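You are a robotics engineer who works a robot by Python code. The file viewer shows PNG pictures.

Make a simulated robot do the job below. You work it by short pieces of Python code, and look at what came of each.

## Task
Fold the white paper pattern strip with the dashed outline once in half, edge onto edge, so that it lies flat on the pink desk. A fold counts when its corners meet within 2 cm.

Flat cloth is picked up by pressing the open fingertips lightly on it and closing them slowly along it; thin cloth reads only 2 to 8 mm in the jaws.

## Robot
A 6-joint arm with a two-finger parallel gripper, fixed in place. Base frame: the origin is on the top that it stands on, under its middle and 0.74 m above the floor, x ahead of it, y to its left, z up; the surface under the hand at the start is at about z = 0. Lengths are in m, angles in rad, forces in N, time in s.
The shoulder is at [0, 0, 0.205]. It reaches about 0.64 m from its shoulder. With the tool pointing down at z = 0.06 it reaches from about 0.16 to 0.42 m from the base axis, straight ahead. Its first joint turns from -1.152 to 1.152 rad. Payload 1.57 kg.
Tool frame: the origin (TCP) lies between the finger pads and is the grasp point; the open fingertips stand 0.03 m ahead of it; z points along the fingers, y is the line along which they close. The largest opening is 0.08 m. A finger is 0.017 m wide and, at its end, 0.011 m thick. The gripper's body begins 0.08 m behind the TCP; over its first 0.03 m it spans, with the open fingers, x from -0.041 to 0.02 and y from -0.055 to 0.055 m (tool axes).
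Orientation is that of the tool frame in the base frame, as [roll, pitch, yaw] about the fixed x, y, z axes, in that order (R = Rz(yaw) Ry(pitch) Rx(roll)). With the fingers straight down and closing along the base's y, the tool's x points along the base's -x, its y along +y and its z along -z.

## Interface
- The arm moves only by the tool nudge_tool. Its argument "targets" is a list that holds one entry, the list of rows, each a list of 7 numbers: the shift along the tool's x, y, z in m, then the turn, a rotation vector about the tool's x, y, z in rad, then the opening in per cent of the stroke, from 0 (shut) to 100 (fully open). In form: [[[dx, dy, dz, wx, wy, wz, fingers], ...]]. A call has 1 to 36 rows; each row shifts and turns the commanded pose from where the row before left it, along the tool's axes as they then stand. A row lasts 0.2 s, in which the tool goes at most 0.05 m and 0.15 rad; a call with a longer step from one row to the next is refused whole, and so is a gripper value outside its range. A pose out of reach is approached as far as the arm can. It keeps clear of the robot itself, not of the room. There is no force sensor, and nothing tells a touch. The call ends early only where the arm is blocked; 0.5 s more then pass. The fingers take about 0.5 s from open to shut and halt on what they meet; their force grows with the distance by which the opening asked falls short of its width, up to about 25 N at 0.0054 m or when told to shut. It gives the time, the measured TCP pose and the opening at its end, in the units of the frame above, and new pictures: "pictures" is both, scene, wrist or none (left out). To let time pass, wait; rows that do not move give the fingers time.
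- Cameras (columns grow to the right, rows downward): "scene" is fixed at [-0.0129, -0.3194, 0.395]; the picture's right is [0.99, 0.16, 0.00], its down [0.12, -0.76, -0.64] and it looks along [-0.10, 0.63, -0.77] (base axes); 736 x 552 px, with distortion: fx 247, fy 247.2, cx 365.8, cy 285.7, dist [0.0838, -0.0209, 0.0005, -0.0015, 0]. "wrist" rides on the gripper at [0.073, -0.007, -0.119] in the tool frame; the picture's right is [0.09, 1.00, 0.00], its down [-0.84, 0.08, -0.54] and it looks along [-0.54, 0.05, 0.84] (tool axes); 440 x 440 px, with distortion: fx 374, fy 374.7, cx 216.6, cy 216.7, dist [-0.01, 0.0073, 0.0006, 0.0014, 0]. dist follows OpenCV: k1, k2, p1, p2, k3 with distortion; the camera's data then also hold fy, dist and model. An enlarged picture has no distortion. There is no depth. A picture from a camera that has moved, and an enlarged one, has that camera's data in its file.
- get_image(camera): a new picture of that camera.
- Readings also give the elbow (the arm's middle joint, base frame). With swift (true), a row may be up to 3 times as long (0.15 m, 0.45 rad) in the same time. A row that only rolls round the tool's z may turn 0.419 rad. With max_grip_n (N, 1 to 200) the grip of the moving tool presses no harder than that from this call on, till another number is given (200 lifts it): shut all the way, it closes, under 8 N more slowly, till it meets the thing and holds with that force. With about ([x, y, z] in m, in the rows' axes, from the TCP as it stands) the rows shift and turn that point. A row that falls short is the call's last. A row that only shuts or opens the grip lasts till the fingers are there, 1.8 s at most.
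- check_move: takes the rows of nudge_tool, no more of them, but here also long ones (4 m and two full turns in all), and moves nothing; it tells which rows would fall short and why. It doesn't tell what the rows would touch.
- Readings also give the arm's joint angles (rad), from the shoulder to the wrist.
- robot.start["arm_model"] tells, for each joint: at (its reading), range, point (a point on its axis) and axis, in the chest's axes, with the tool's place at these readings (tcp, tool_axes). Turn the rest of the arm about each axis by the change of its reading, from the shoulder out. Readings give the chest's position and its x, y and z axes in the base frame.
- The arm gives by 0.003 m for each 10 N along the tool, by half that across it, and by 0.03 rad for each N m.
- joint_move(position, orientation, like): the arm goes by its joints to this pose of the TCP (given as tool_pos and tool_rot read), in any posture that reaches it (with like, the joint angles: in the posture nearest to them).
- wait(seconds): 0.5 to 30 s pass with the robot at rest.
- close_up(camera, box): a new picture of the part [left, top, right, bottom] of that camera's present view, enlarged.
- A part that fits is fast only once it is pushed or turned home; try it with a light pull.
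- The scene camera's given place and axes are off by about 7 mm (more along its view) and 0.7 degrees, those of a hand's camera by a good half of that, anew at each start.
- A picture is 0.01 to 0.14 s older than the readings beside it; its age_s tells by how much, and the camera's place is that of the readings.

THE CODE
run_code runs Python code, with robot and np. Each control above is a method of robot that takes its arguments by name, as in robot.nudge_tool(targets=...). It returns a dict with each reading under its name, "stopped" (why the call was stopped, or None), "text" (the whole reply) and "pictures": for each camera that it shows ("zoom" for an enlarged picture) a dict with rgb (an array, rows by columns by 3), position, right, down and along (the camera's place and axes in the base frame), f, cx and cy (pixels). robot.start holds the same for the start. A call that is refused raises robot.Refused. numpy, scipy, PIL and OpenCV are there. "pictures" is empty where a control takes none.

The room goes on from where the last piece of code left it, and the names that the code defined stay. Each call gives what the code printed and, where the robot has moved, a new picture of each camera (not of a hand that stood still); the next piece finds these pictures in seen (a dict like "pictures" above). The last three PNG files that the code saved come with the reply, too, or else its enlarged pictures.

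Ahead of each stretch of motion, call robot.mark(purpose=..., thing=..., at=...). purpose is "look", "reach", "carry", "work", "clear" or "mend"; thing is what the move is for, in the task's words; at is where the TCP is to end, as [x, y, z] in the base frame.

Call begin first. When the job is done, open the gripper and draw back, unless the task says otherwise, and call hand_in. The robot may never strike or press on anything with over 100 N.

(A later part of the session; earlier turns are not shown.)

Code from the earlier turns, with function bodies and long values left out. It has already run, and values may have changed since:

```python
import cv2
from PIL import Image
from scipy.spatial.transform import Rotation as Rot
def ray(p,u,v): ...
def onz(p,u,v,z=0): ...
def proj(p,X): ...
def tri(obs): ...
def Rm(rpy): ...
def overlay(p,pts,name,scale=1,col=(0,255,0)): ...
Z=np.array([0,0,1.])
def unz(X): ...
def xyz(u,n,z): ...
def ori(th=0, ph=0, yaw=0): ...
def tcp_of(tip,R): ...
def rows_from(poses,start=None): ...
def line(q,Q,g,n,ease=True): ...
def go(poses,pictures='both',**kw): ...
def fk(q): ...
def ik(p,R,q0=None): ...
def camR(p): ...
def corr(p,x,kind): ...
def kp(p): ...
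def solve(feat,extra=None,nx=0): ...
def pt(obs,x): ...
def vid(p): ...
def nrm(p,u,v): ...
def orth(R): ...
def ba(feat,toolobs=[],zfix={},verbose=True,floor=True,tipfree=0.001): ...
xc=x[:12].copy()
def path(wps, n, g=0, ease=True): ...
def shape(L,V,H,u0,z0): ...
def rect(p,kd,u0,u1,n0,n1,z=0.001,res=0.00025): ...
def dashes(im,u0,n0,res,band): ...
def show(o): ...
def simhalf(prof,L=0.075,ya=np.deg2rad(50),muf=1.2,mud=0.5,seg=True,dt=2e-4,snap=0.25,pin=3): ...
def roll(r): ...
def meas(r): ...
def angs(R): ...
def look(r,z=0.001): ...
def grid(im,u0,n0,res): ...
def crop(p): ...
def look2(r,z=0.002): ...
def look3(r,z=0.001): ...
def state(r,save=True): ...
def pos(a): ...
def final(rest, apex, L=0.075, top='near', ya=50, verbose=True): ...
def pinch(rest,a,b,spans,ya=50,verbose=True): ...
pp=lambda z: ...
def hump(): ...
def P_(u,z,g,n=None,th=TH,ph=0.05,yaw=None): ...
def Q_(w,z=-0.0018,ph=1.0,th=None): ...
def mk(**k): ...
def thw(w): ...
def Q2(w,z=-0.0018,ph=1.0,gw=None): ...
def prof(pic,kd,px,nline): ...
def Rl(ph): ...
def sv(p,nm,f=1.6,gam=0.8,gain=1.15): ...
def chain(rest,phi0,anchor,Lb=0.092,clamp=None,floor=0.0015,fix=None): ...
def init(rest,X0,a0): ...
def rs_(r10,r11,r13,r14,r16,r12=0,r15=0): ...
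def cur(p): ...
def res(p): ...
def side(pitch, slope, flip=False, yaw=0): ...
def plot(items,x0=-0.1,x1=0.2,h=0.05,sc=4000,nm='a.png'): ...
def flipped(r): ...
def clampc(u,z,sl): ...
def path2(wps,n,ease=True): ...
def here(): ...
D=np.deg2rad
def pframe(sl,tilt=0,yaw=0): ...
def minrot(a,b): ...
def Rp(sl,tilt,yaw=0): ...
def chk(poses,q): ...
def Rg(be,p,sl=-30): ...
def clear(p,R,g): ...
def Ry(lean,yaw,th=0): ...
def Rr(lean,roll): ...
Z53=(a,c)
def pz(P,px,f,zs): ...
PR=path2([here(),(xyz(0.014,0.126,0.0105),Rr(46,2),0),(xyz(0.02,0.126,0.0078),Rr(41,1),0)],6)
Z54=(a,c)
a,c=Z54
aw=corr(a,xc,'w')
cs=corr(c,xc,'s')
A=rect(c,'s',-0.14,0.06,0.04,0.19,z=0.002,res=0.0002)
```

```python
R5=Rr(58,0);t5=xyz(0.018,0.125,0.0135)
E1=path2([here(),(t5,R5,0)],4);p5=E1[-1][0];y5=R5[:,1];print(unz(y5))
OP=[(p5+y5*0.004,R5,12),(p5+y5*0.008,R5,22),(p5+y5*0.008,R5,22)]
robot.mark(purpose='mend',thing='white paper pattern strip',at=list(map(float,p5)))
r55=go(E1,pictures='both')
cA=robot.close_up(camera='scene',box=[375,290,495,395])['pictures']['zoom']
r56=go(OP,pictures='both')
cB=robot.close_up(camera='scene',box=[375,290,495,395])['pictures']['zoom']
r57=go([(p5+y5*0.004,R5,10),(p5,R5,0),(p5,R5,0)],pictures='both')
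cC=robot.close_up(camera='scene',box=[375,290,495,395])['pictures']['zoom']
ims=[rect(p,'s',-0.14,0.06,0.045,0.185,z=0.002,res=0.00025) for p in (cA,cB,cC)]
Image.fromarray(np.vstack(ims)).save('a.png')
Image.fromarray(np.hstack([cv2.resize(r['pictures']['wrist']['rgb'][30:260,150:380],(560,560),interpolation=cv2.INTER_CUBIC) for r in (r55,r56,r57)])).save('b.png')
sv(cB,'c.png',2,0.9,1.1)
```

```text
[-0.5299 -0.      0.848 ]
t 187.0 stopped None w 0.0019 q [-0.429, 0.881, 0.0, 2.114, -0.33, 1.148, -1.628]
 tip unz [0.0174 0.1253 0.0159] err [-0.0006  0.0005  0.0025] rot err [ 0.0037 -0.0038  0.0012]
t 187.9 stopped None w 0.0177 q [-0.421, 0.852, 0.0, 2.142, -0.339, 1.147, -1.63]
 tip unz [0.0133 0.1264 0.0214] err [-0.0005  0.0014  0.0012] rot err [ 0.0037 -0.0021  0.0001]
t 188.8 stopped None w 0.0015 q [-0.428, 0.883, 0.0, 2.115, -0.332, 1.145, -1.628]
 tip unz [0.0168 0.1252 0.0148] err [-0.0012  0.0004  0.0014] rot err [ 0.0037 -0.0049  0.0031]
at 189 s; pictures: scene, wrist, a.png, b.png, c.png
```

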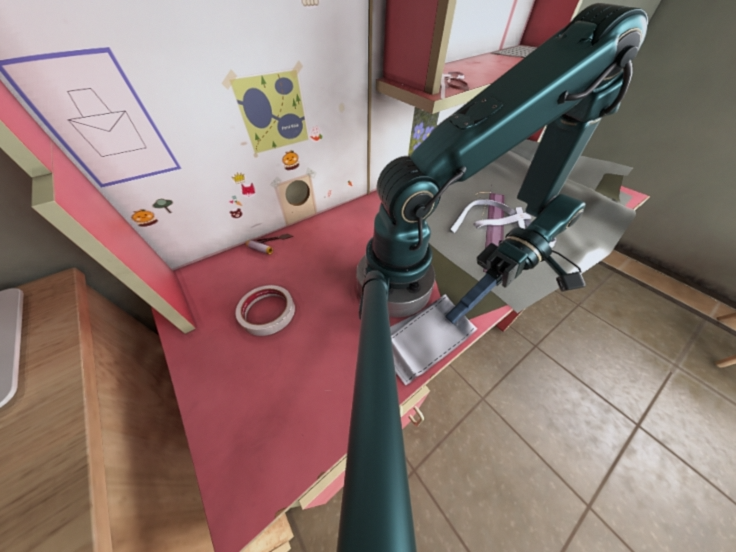

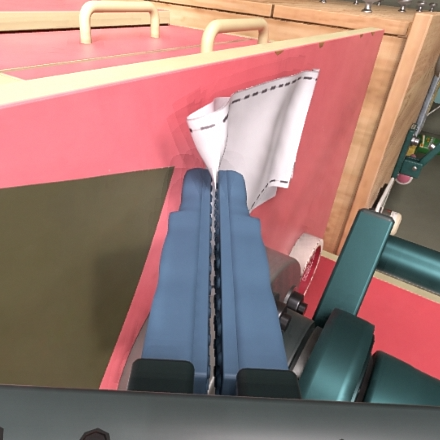

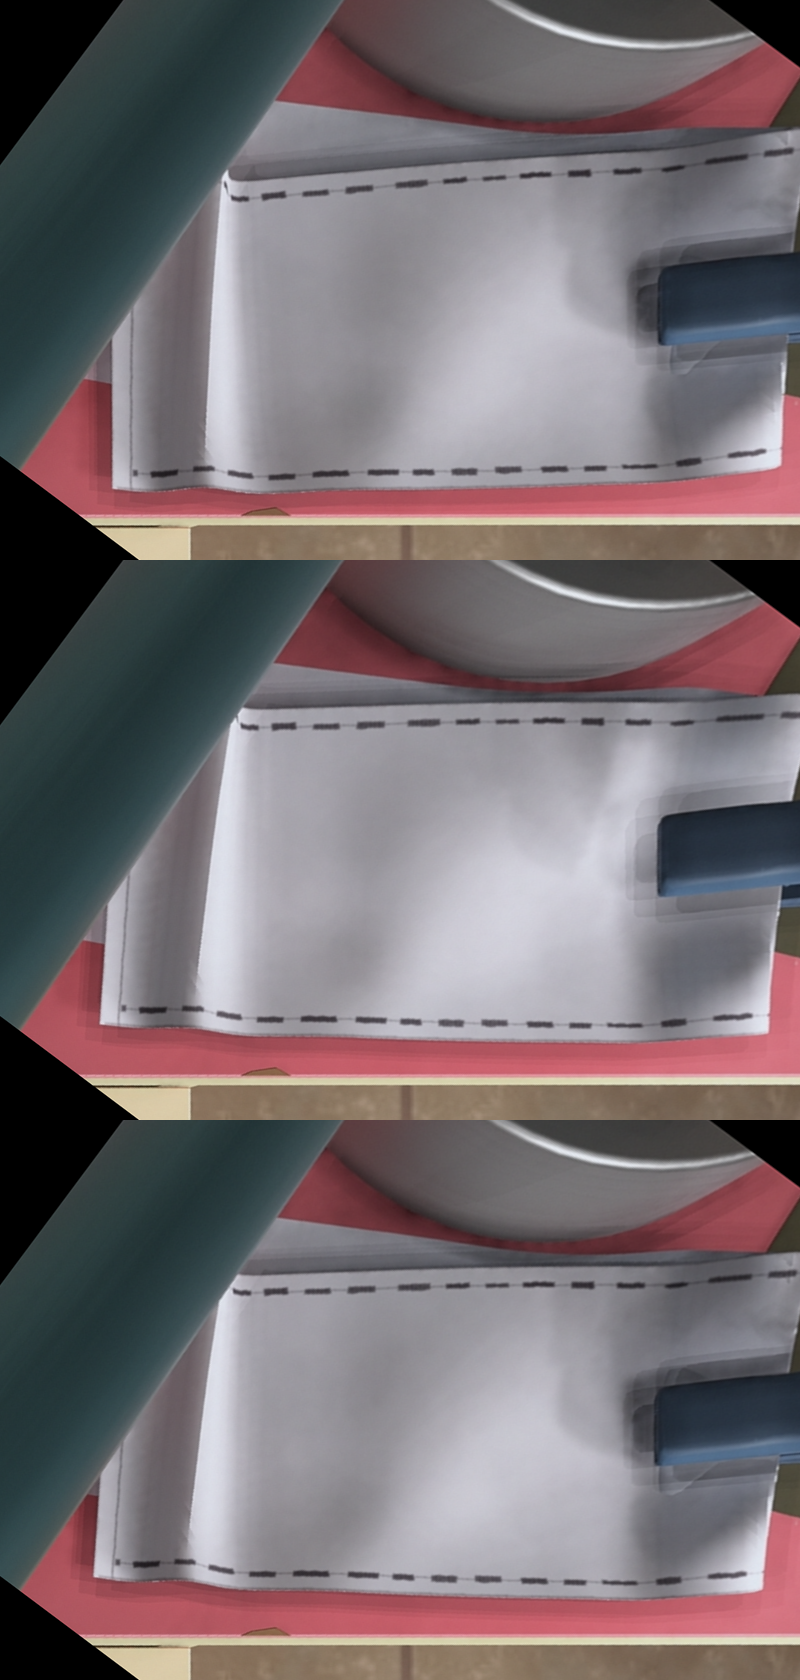

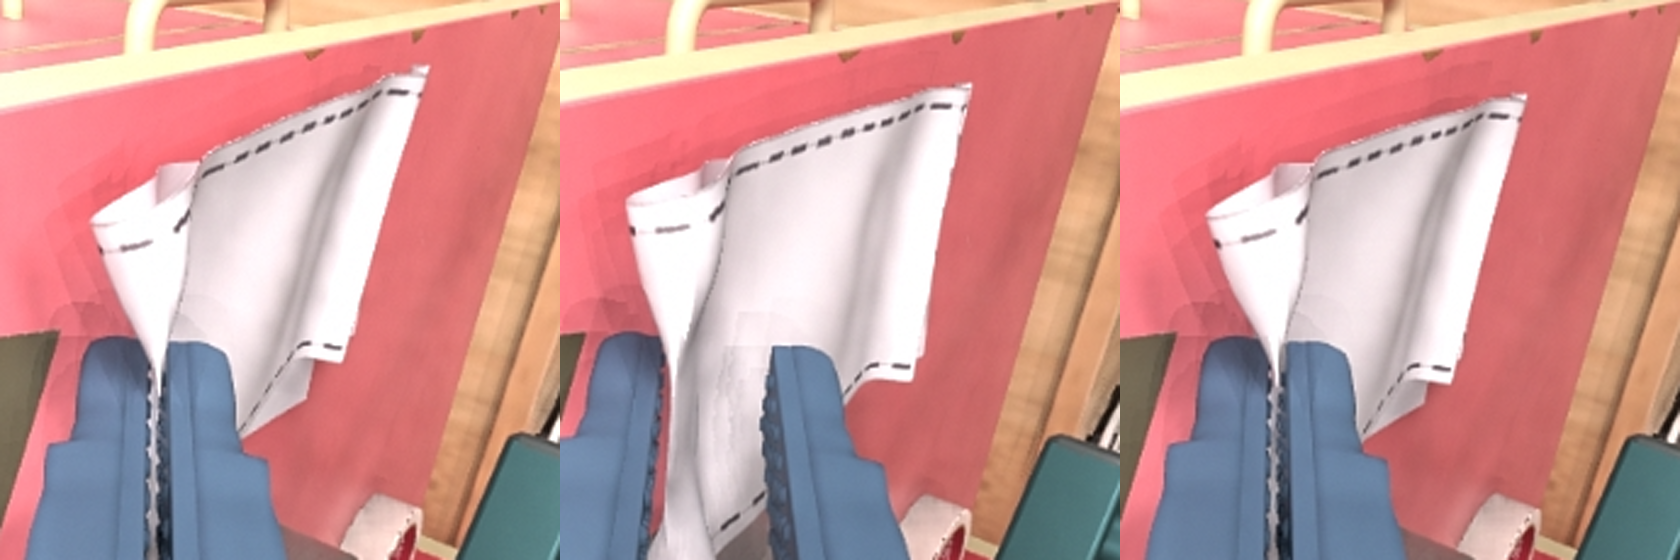

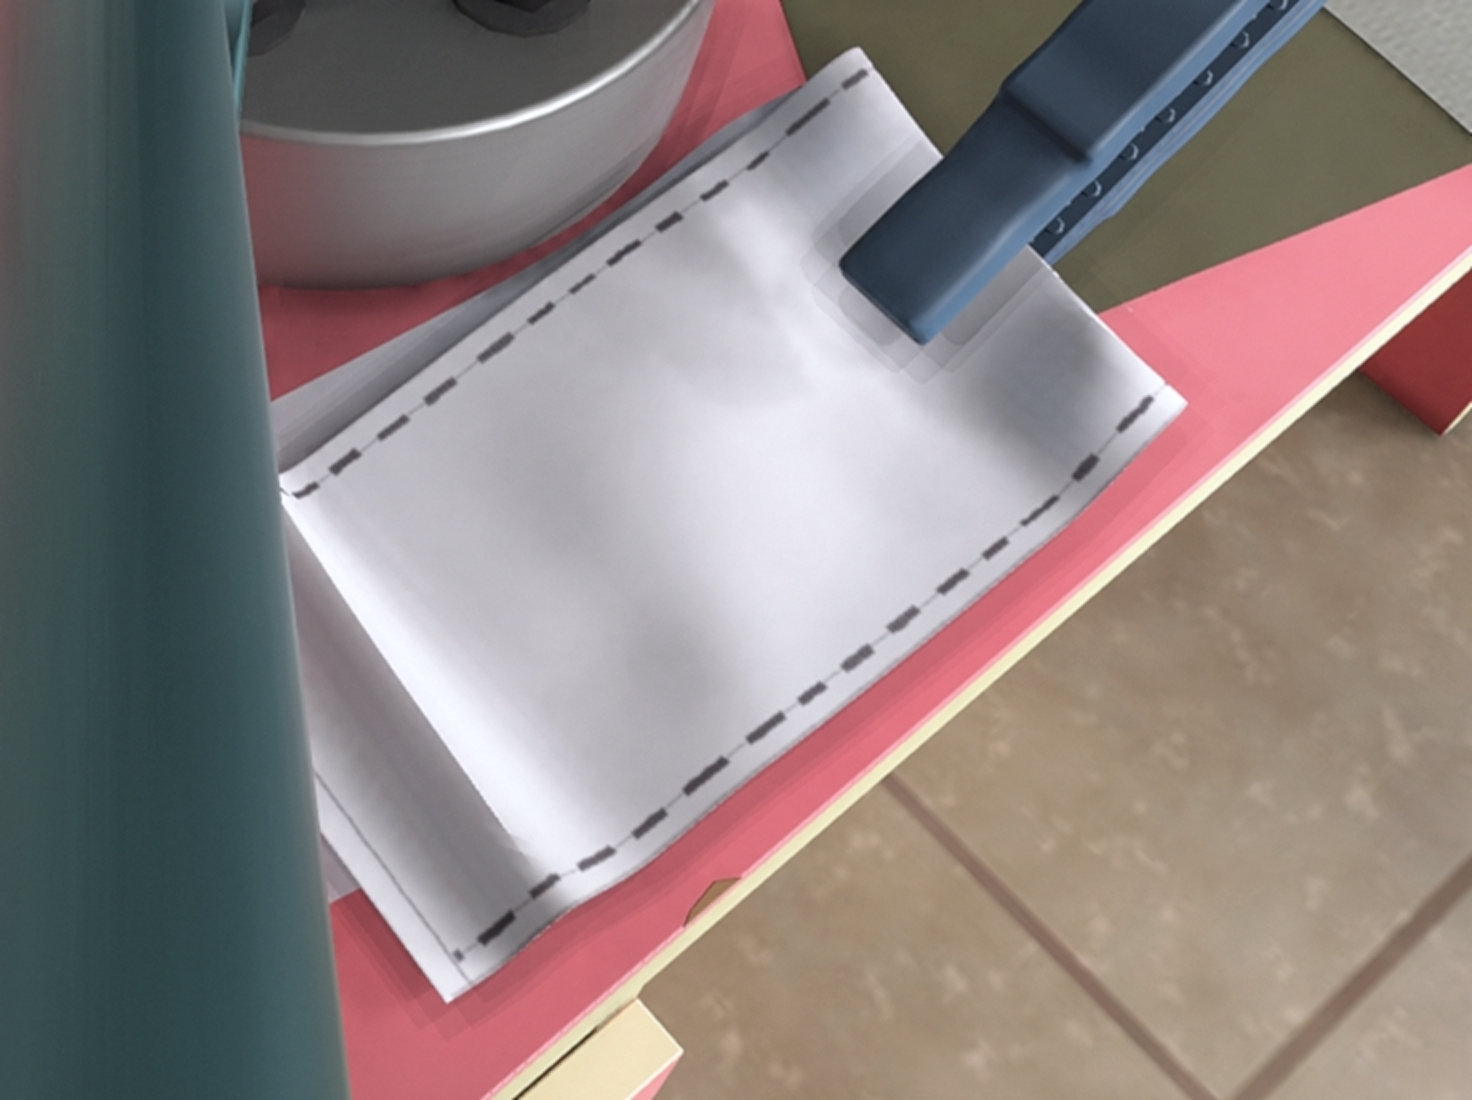

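```python
def flipped2(r,g):
    rr=r[::-1].copy();x0=init(rs_(0,-5,g[0],g[1],-15)[::-1]*np.r_[np.zeros(8),np.ones(20)],(-0.06,0.02),0)
    return chain(rr,x0,[(27,np.array([-0.07,0]),np.array([1,0]))],Lb=0.09)[0]
it=[]
for (r13,r14) in ((50,130),(130,50),(73,97)):
  for r11 in (-30,-10,5):
    X=flipped2(rs_(-4,r11,r13,r14,-47),(r13,r14));it.append((f'r13 {r13} r14 {r14} r11 {r11} d={((X[0]-X[-1])*1e3).round(1)} hmax {X[:,1].max()*1e3:.0f}',[X]))
plot(it,h=0.03)
```

```text
at 189 s; pictures: a.png
```

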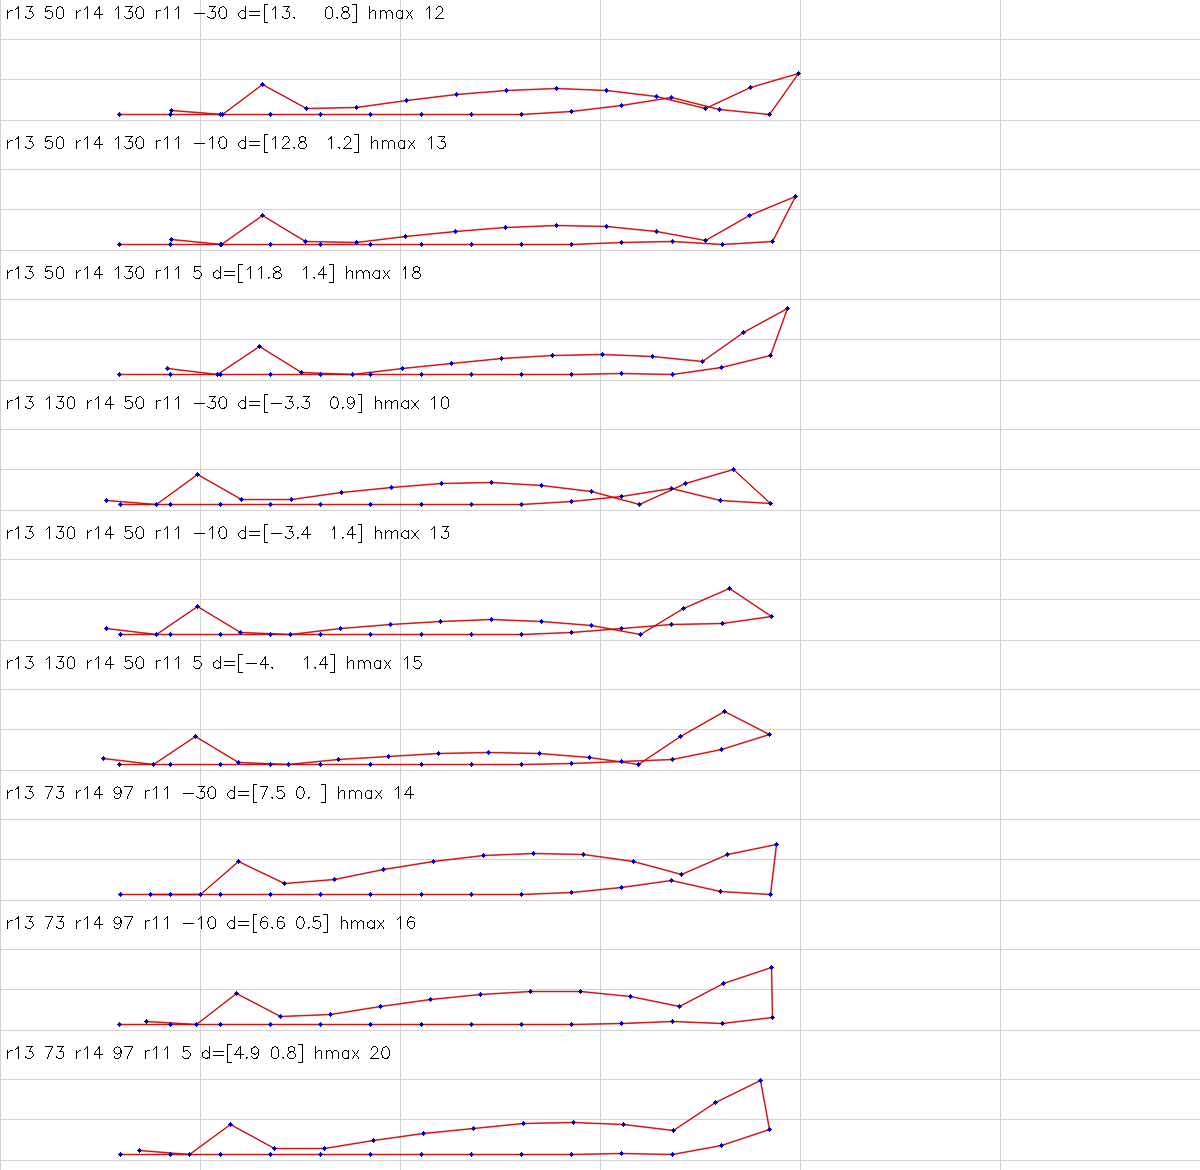

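```python
def Rz_(a,R): return Rot.from_rotvec(Z*D(a)).as_matrix()@R
M1=path2([here(),(xyz(0.045,0.123,0.016),Rz_(2,Rr(53,0)),0),(xyz(0.068,0.121,0.012),Rz_(4,Rr(43,0)),0),(xyz(0.074,0.1205,0.0078),Rz_(4,Rr(35,0)),0)],10)
R6=Rz_(4,Rr(54,0));t6=xyz(0.076,0.1205,0.0135)
M2=path2([(M1[-1][0]+0.03*M1[-1][1][:,2],M1[-1][1],0),(t6,R6,0)],4);p6=M2[-1][0];y6=R6[:,1]
M3=[(p6+y6*0.006,R6,15),(p6+y6*0.012,R6,31)];t7=M3[-1][0]+0.03*R6[:,2]
M4=[(p,R,31) for p,R,g in path2([(t7,R6,31),(t7+xyz(0.02,-0.001,0.001),R6,31),(t7+xyz(0.042,-0.002,0.012),Rz_(4,Rr(48,0)),31),(xyz(0.125,0.119,0.052),Rz_(0,Rr(34,0)),31)],7)]
allp=M1+[M1[-1]]+M2+M3+M4
print(np.linalg.norm(np.array(rows_from(allp))[:,3:6],axis=1).max());ck=robot.check_move(targets=[rows_from(allp)])['text'];print(ck)
if ck.startswith('every'):
    robot.mark(purpose='work',thing='white paper pattern strip',at=list(map(float,M1[-1][0])))
    r58=go(M1)
    c=robot.close_up(camera='scene',box=[385,270,515,380])['pictures']['zoom']
```

```text
0.09844747812030527
every row is in reach
t 191.5 stopped None w 0.0017 q [-0.475, 0.574, 0.0, 2.246, -0.274, 0.916, -1.723]
 tip unz [0.0722 0.1205 0.01  ] err [-0.0018  0.      0.0022] rot err [-0.0007 -0.0014 -0.0014]
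at 192 s; pictures: scene, wrist, 330_zoom.png
```

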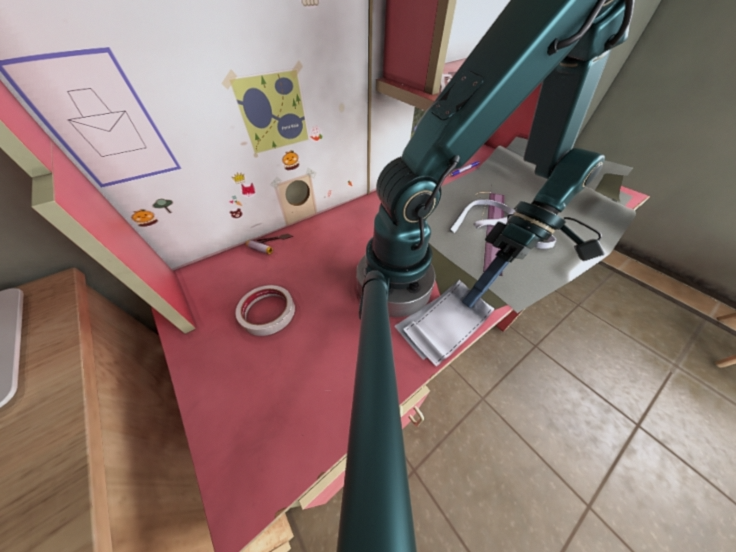

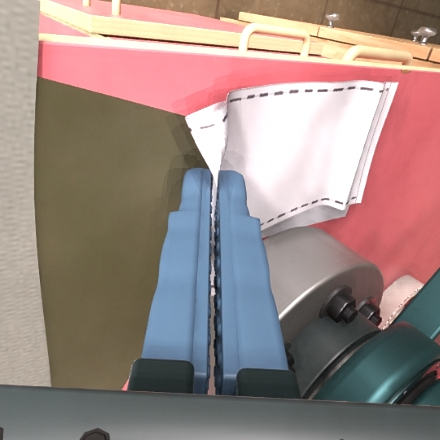

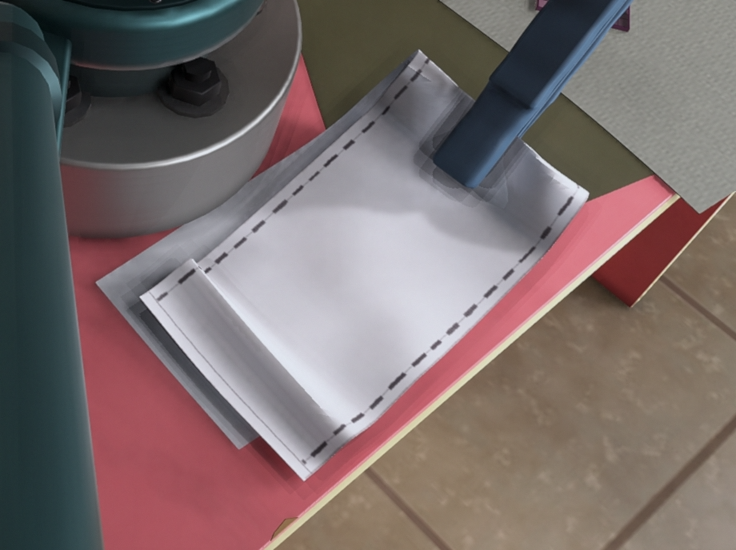

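```python
robot.mark(purpose='clear',thing='white paper pattern strip',at=list(map(float,M4[-1][0])))
r59=go(M2+M3+M4)
c=robot.close_up(camera='scene',box=[385,275,505,375])['pictures']['zoom'];sv(c,'b.png',2,0.9,1.1)
a=robot.close_up(camera='wrist',box=[170,20,440,260])['pictures']['zoom'];sv(a,'a.png',2.5,1.6,1.0)
Z59=(a,c)
```

```text
t 194.6 stopped None w 0.0249 q [-0.506, 0.545, 0.0, 1.916, -0.169, 1.257, -1.756]
 tip unz [0.1246 0.1177 0.0531] err [-0.0004 -0.0014  0.0011] rot err [0.0008 0.0045 0.0004]
at 195 s; pictures: scene, wrist, b.png, a.png
```

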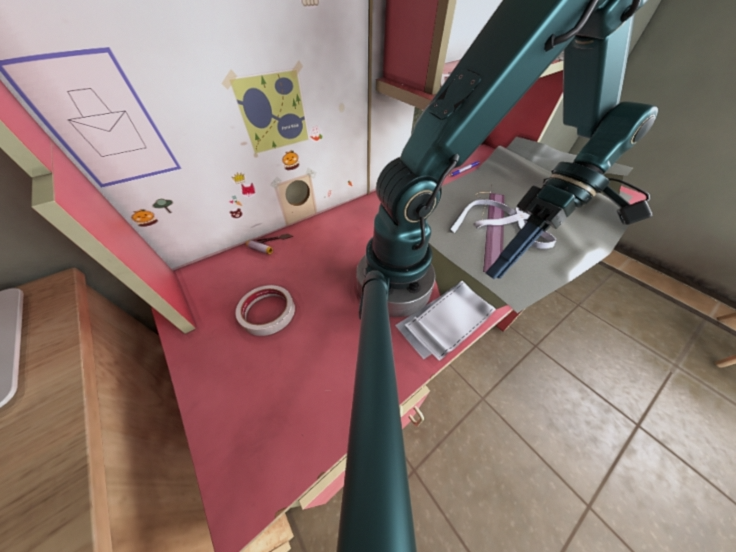

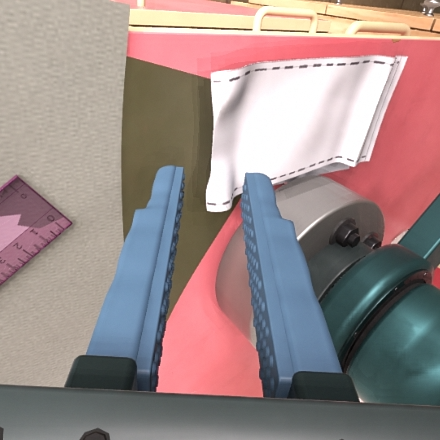

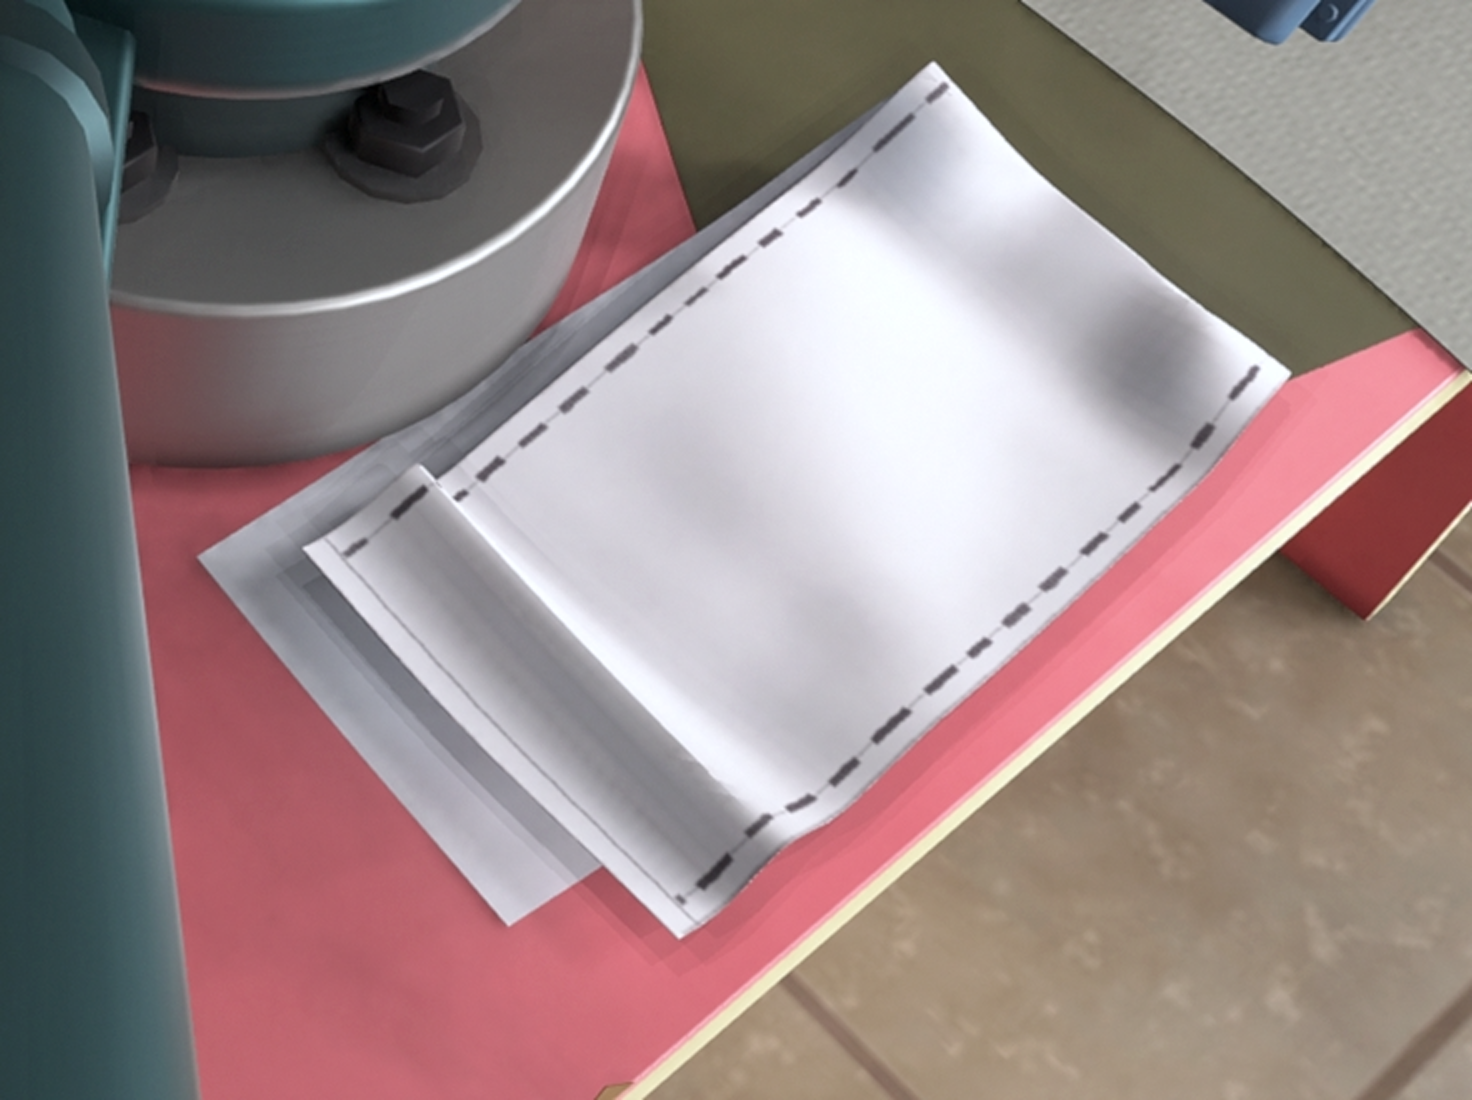

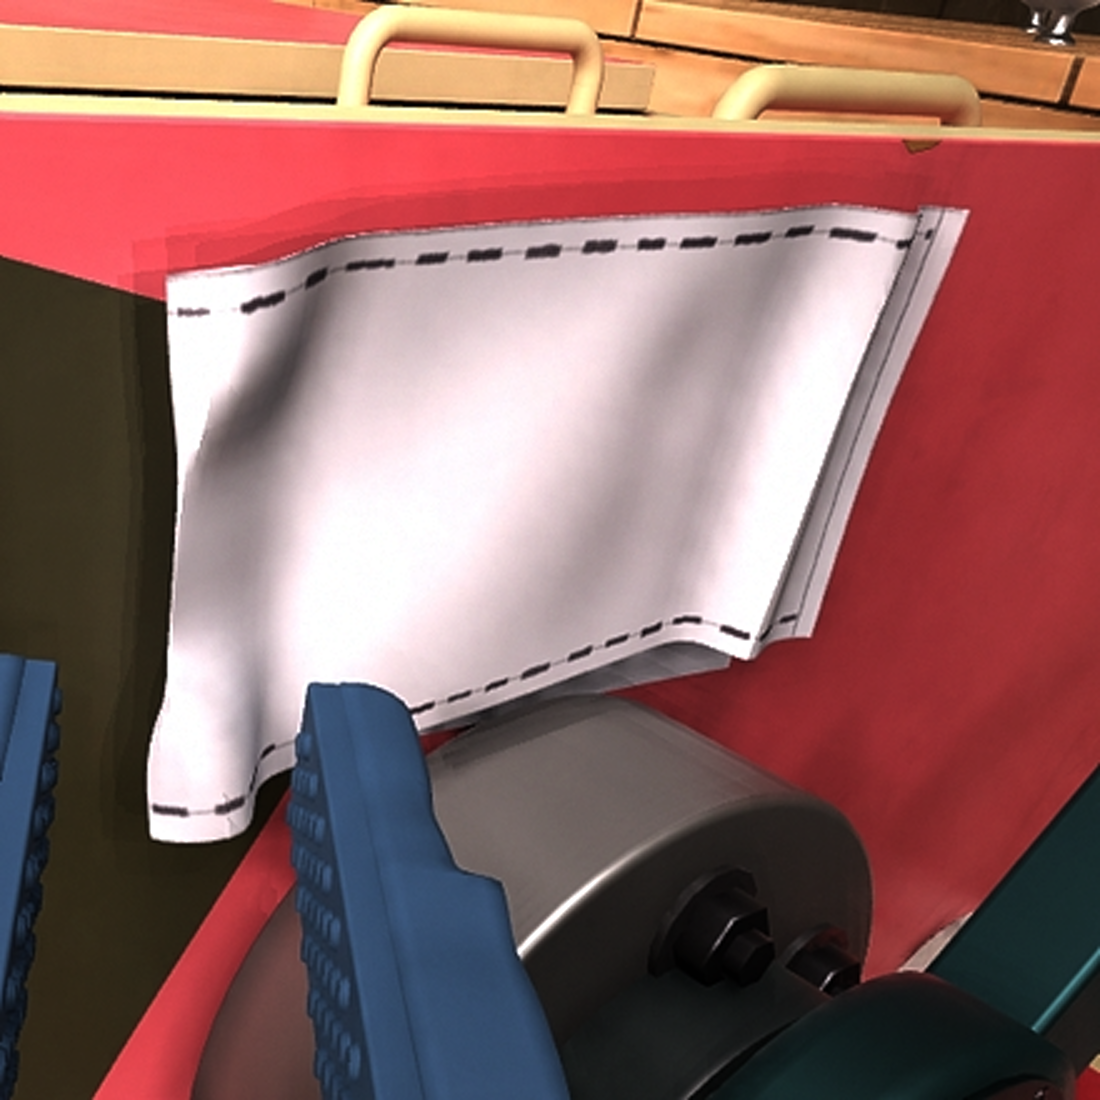

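```python
a,c=Z59;aw=corr(a,xc,'w');cs=corr(c,xc,'s');T={}
for nm,pw,ps in (('far +n',(970,209),(681,938)),('far -n',(811,637),(302,548)),('near -n',(729,668),(197,557)),('r25 -n',(752,659),(421,465)),('L16',(263,303),(1243,384)),('L17',(316,278),(1203,436)),('L18',(370,264),(1165,477)),('L19',(431,259),(1129,513)),('L21',(542,251),(1053,580)),('L23',(651,244),(979,648)),('L24',(698,242),(940,679)),('L25',(752,238),(891,725)),('L26',(799,232),(844,772)),('R16',(230,806),(937,94)),('R26',(686,621),(490,470)),('R25',(651,629),(532,436)),('R23',(580,655),(621,357))):
    X,e=tri([(aw,pw[0]/2.5,pw[1]/2.5),(cs,ps[0]/2,ps[1]/2)]);T[nm]=unz(X);print(nm,unz(X).round(4),np.round(e[0]*1e3,1))
print('near +n',pz(cs,(509,926),2,(0.001,)),'near -n',pz(cs,(197,557),2,(0.001,)))
for nm,pw in (('r13 +n',(168,280)),('crease a',(178,480)),('crease b',(166,690)),('r13 -n',(150,835))): print(nm,pz(aw,pw,2.5,(0.004,0.008,0.012,0.016)))
for nm,ps in (('top +n',(1290,375)),('crease a',(1190,300)),('crease b',(1040,180)),('top -n',(933,62))): print(nm,pz(cs,ps,2,(0.008,0.012,0.016,0.02)))
```

```text
far +n [-0.0558  0.1645  0.0219] 1.6
far -n [-0.0545  0.0856  0.0196] 1.7
near -n [-0.0599  0.0698  0.0005] 1.8
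r25 -n [-0.0311  0.0869  0.0232] 1.8
L16 [0.0891 0.1546 0.0187] 1.5
L17 [0.0783 0.1564 0.0153] 1.4
L18 [0.0681 0.1574 0.0137] 1.3
L19 [0.0577 0.1579 0.0141] 1.5
L21 [0.0374 0.1586 0.015 ] 1.4
L23 [0.0172 0.1596 0.0172] 1.5
L24 [0.0077 0.1597 0.018 ] 1.4
L25 [-0.0044  0.1602  0.0184] 1.5
L26 [-0.0159  0.1609  0.0183] 1.6
R16 [0.0912 0.0874 0.0267] 1.7
R26 [-0.0191  0.0925  0.0157] 0.9
R25 [-0.0093  0.0923  0.0159] 0.7
R23 [0.0117 0.0916 0.0185] 0.2
near +n [array([-0.0648,  0.1466,  0.001 ])] near -n [array([-0.0607,  0.0718,  0.001 ])]
r13 +n [array([0.0934, 0.1528, 0.004 ]), array([0.0961, 0.1538, 0.008 ]), array([0.0988, 0.1547, 0.012 ]), array([0.1016, 0.1557, 0.016 ])]
crease a [array([0.089 , 0.1258, 0.004 ]), array([0.0918, 0.1274, 0.008 ]), array([0.0947, 0.129 , 0.012 ]), array([0.0975, 0.1306, 0.016 ])]
crease b [array([0.0878, 0.0929, 0.004 ]), array([0.0906, 0.0953, 0.008 ]), array([0.0935, 0.0976, 0.012 ]), array([0.0963, 0.1   , 0.016 ])]
r13 -n [array([0.0883, 0.0671, 0.004 ]), array([0.0911, 0.0701, 0.008 ]), array([0.094 , 0.0731, 0.012 ]), array([0.0968, 0.076 , 0.016 ])]
top +n [array([0.106 , 0.1579, 0.008 ]), array([0.1024, 0.1586, 0.012 ]), array([0.0988, 0.1592, 0.016 ]), array([0.0952, 0.1598, 0.02  ])]
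crease a [array([0.1055, 0.1383, 0.008 ]), array([0.1019, 0.1392, 0.012 ]), array([0.0983, 0.14  , 0.016 ]), array([0.0947, 0.1409, 0.02  ])]
crease b [array([0.106 , 0.1064, 0.008 ]), array([0.1024, 0.1075, 0.012 ]), array([0.0988, 0.1087, 0.016 ]), array([0.0952, 0.1099, 0.02  ])]
top -n [array([0.1124, 0.0771, 0.008 ]), array([0.1088, 0.0786, 0.012 ]), array([0.1051, 0.0801, 0.016 ]), array([0.1015, 0.0816, 0.02  ])]
at 195 s; pictures: none, as the robot has not moved
```

```python
RV=Ry(1,180)
A1=path2([here(),(xyz(0.107,0.138,0.046),Ry(15,180),0),(xyz(0.095,0.149,0.033),RV,0)],8)
A1=[(p,R,g) for (p,R,_),g in zip(A1,(20,10,0,0,0,0,0,0))]
print(ik(tcp_of(xyz(0.078,0.149,0.002),RV),RV,np.array(r59['joint angles'])).round(3))
robot.mark(purpose='reach',thing='white paper pattern strip',at=list(map(float,A1[-1][0])))
r60=go(A1)
a=robot.close_up(camera='wrist',box=[160,70,320,230])['pictures']['zoom'];sv(a,'a.png',2.5,1.6,1.0)
c=robot.close_up(camera='scene',box=[385,275,505,375])['pictures']['zoom'];sv(c,'b.png',2,0.9,1.1)
Z60=(a,c)
```

```text
[ 0.035  0.239  0.     2.556 -0.037  0.358 -2.362]
t 196.7 stopped None w 0.0001 q [-0.033, 0.106, 0.0, 2.461, -0.021, 0.585, -2.309]
 tip unz [0.0938 0.1477 0.0349] err [-0.0013 -0.0013  0.0019] rot err [ 0.0009 -0.001   0.0018]
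at 197 s; pictures: scene, wrist, a.png, b.png
```

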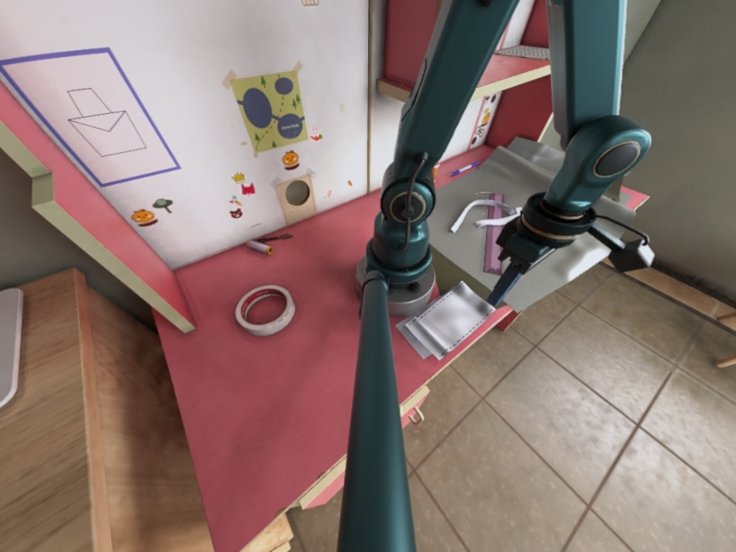

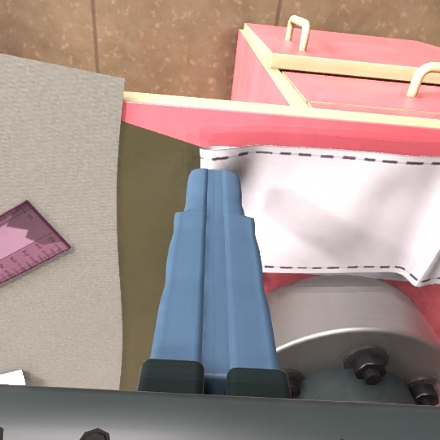

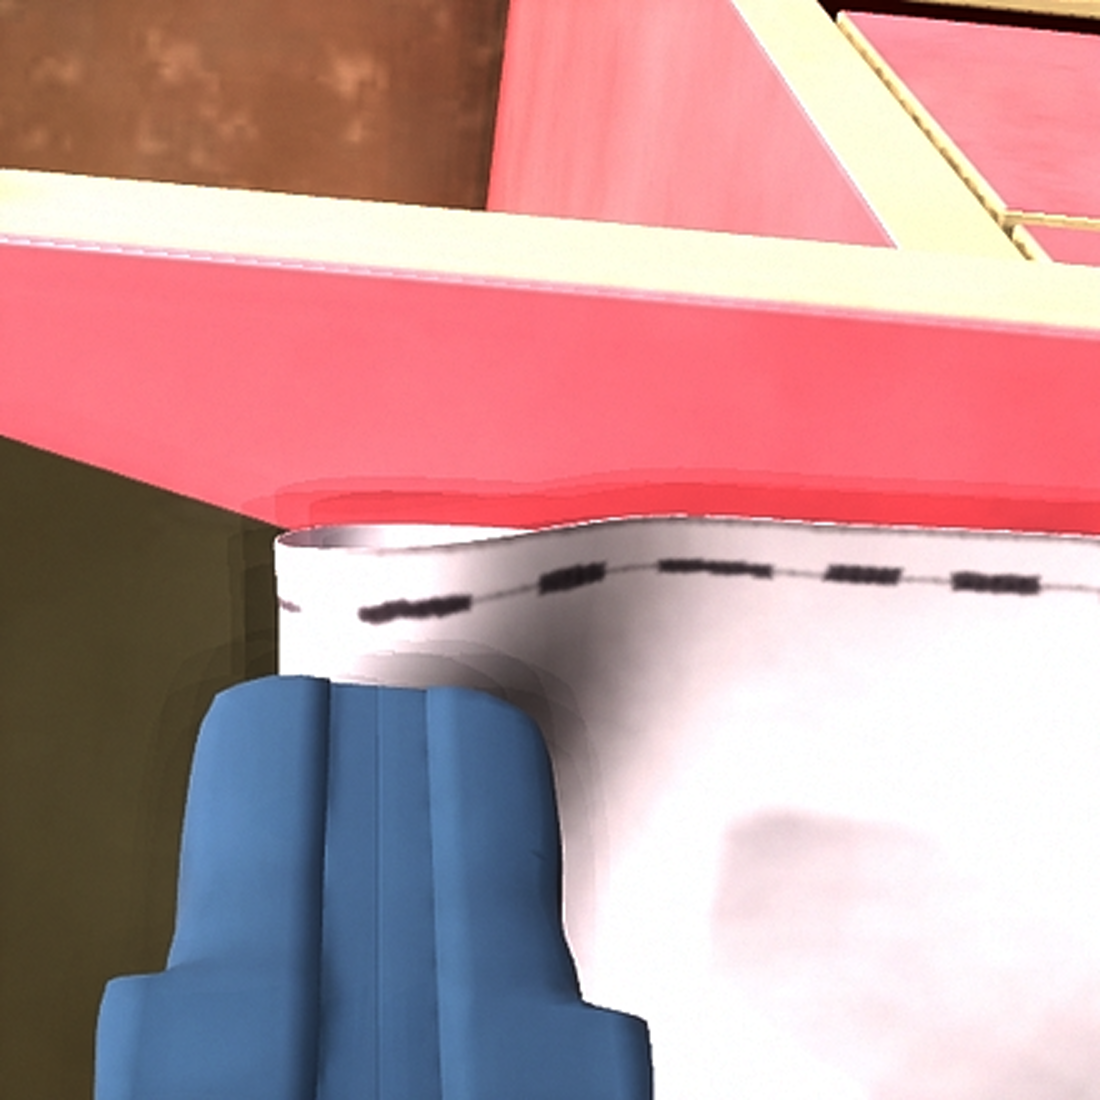

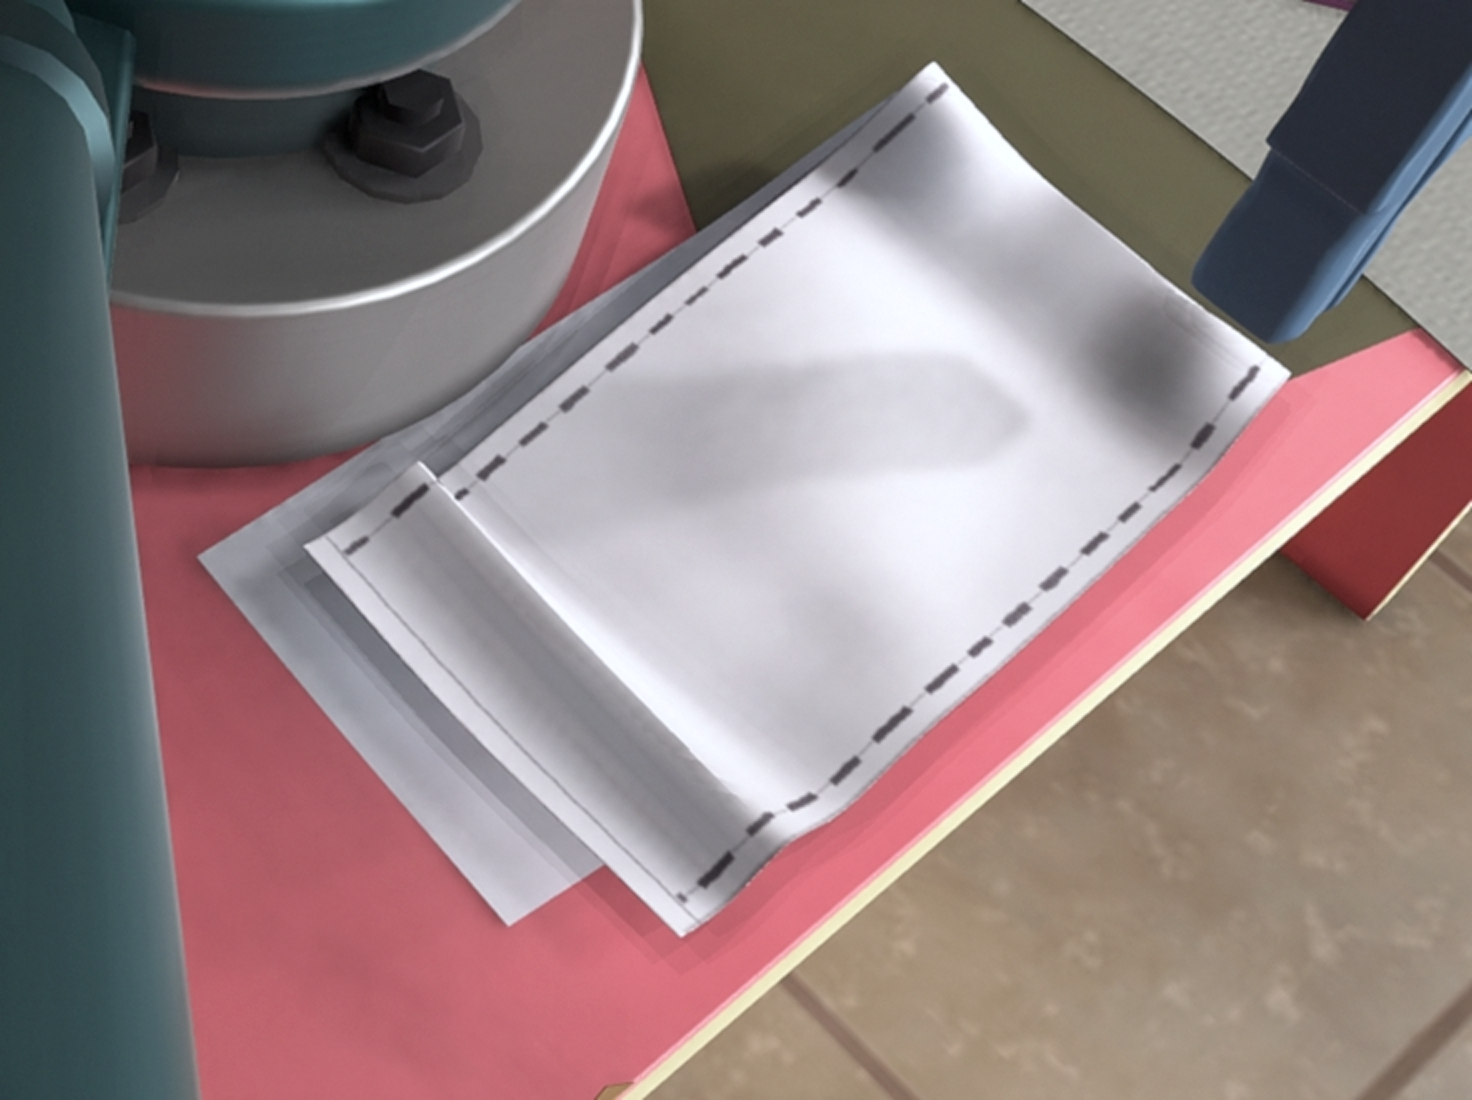

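```python
a,c=Z60;aw=corr(a,xc,'w');cs=corr(c,xc,'s');a9=corr(Z59[0],xc,'w')
for nm,pw,ps,p9 in (('L16',(415,607),(1243,384),(263,303)),('L16 start',(360,614),(1257,368),(241,308)),('L17',(572,577),(1203,436),(316,278)),('L18',(715,568),(1165,477),(370,264)),('L19',(863,575),(1129,513),(431,259)),('L15 end',(300,609),None,(209,313))):
    o1=(aw,pw[0]/2.5,pw[1]/2.5);o9=(a9,p9[0]/2.5,p9[1]/2.5);X,e=tri([o1,o9]);s=f'{nm} ww {unz(X).round(4)} {e[0]*1e3:.1f}'
    if ps: X,e=tri([o1,(cs,ps[0]/2,ps[1]/2)]);s+=f' ws {unz(X).round(4)} {e[0]*1e3:.1f}'
    print(s)
print('extreme',pz(aw,(277,540),2.5,(0.006,0.01,0.014,0.018)))
print('bottom edge',pz(aw,(420,524),2.5,(0.002,0.005,0.008,0.011)))
print('top edge',pz(aw,(370,548),2.5,(0.016,0.019,0.022)))
print('olive edge',pz(aw,(285,528),2.5,(0.001,)))
p_,R_=meas(r60);print(unz(p_+0.03*R_[:,2]),angs(R_))
```

```text
L16 ww [0.089  0.1537 0.0184] 0.7 ws [0.0891 0.1554 0.0188] 0.7
L16 start ww [0.0928 0.1533 0.0191] 0.6 ws [0.0928 0.155  0.0197] 0.8
L17 ww [0.0781 0.1554 0.0148] 0.6 ws [0.0782 0.1571 0.0155] 0.7
L18 ww [0.0679 0.1565 0.0134] 0.5 ws [0.0681 0.158  0.0139] 0.7
L19 ww [0.0575 0.1569 0.0137] 0.6 ws [0.0577 0.1586 0.0142] 0.9
L15 end ww [0.0969 0.1528 0.0181] 0.7
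extreme [array([0.0989, 0.1535, 0.006 ]), array([0.0989, 0.1551, 0.01  ]), array([0.0989, 0.1567, 0.014 ]), array([0.099 , 0.1584, 0.018 ])]
bottom edge [array([0.0884, 0.154 , 0.002 ]), array([0.0886, 0.1552, 0.005 ]), array([0.0888, 0.1564, 0.008 ]), array([0.089 , 0.1576, 0.011 ])]
top edge [array([0.0925, 0.1575, 0.016 ]), array([0.0927, 0.1587, 0.019 ]), array([0.0928, 0.16  , 0.022 ])]
olive edge [array([0.0983, 0.1525, 0.001 ])]
[0.093  0.1479 0.0347] [  0.0046   0.8971 179.9509]
at 197 s; pictures: none, as the robot has not moved
```

```python
def V_(u,n,z,R=None,g=0):
    R=RV if R is None else R;return (tcp_of(xyz(u,n,z),R),R,g)
u0=0.096;n0=0.151
pts=[(0,0.024),(0,0.017),(-0.001,0.0132),(-0.004,0.0125),(-0.008,0.0105),(-0.0115,0.0065),(-0.013,0.0025),(-0.013,0.0005)]
PS=[V_(u0+du,n0,z) for du,z in pts]
robot.mark(purpose='work',thing='white paper pattern strip',at=list(map(float,PS[-1][0])))
r61=go(PS)
a=robot.close_up(camera='wrist',box=[150,90,310,250])['pictures']['zoom'];sv(a,'a.png',2.5,1.6,1.0)
c=robot.close_up(camera='scene',box=[385,275,505,375])['pictures']['zoom'];sv(c,'b.png',2,0.9,1.1)
Z61=(a,c)
```

```text
t 198.8 stopped None w 0.0001 q [0.021, 0.251, 0.0, 2.541, -0.035, 0.363, -2.347]
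 tip unz [0.0818 0.1502 0.003 ] err [-0.0012 -0.0008  0.0025] rot err [-0.0011 -0.001   0.0018]
at 199 s; pictures: scene, wrist, a.png, b.png
```

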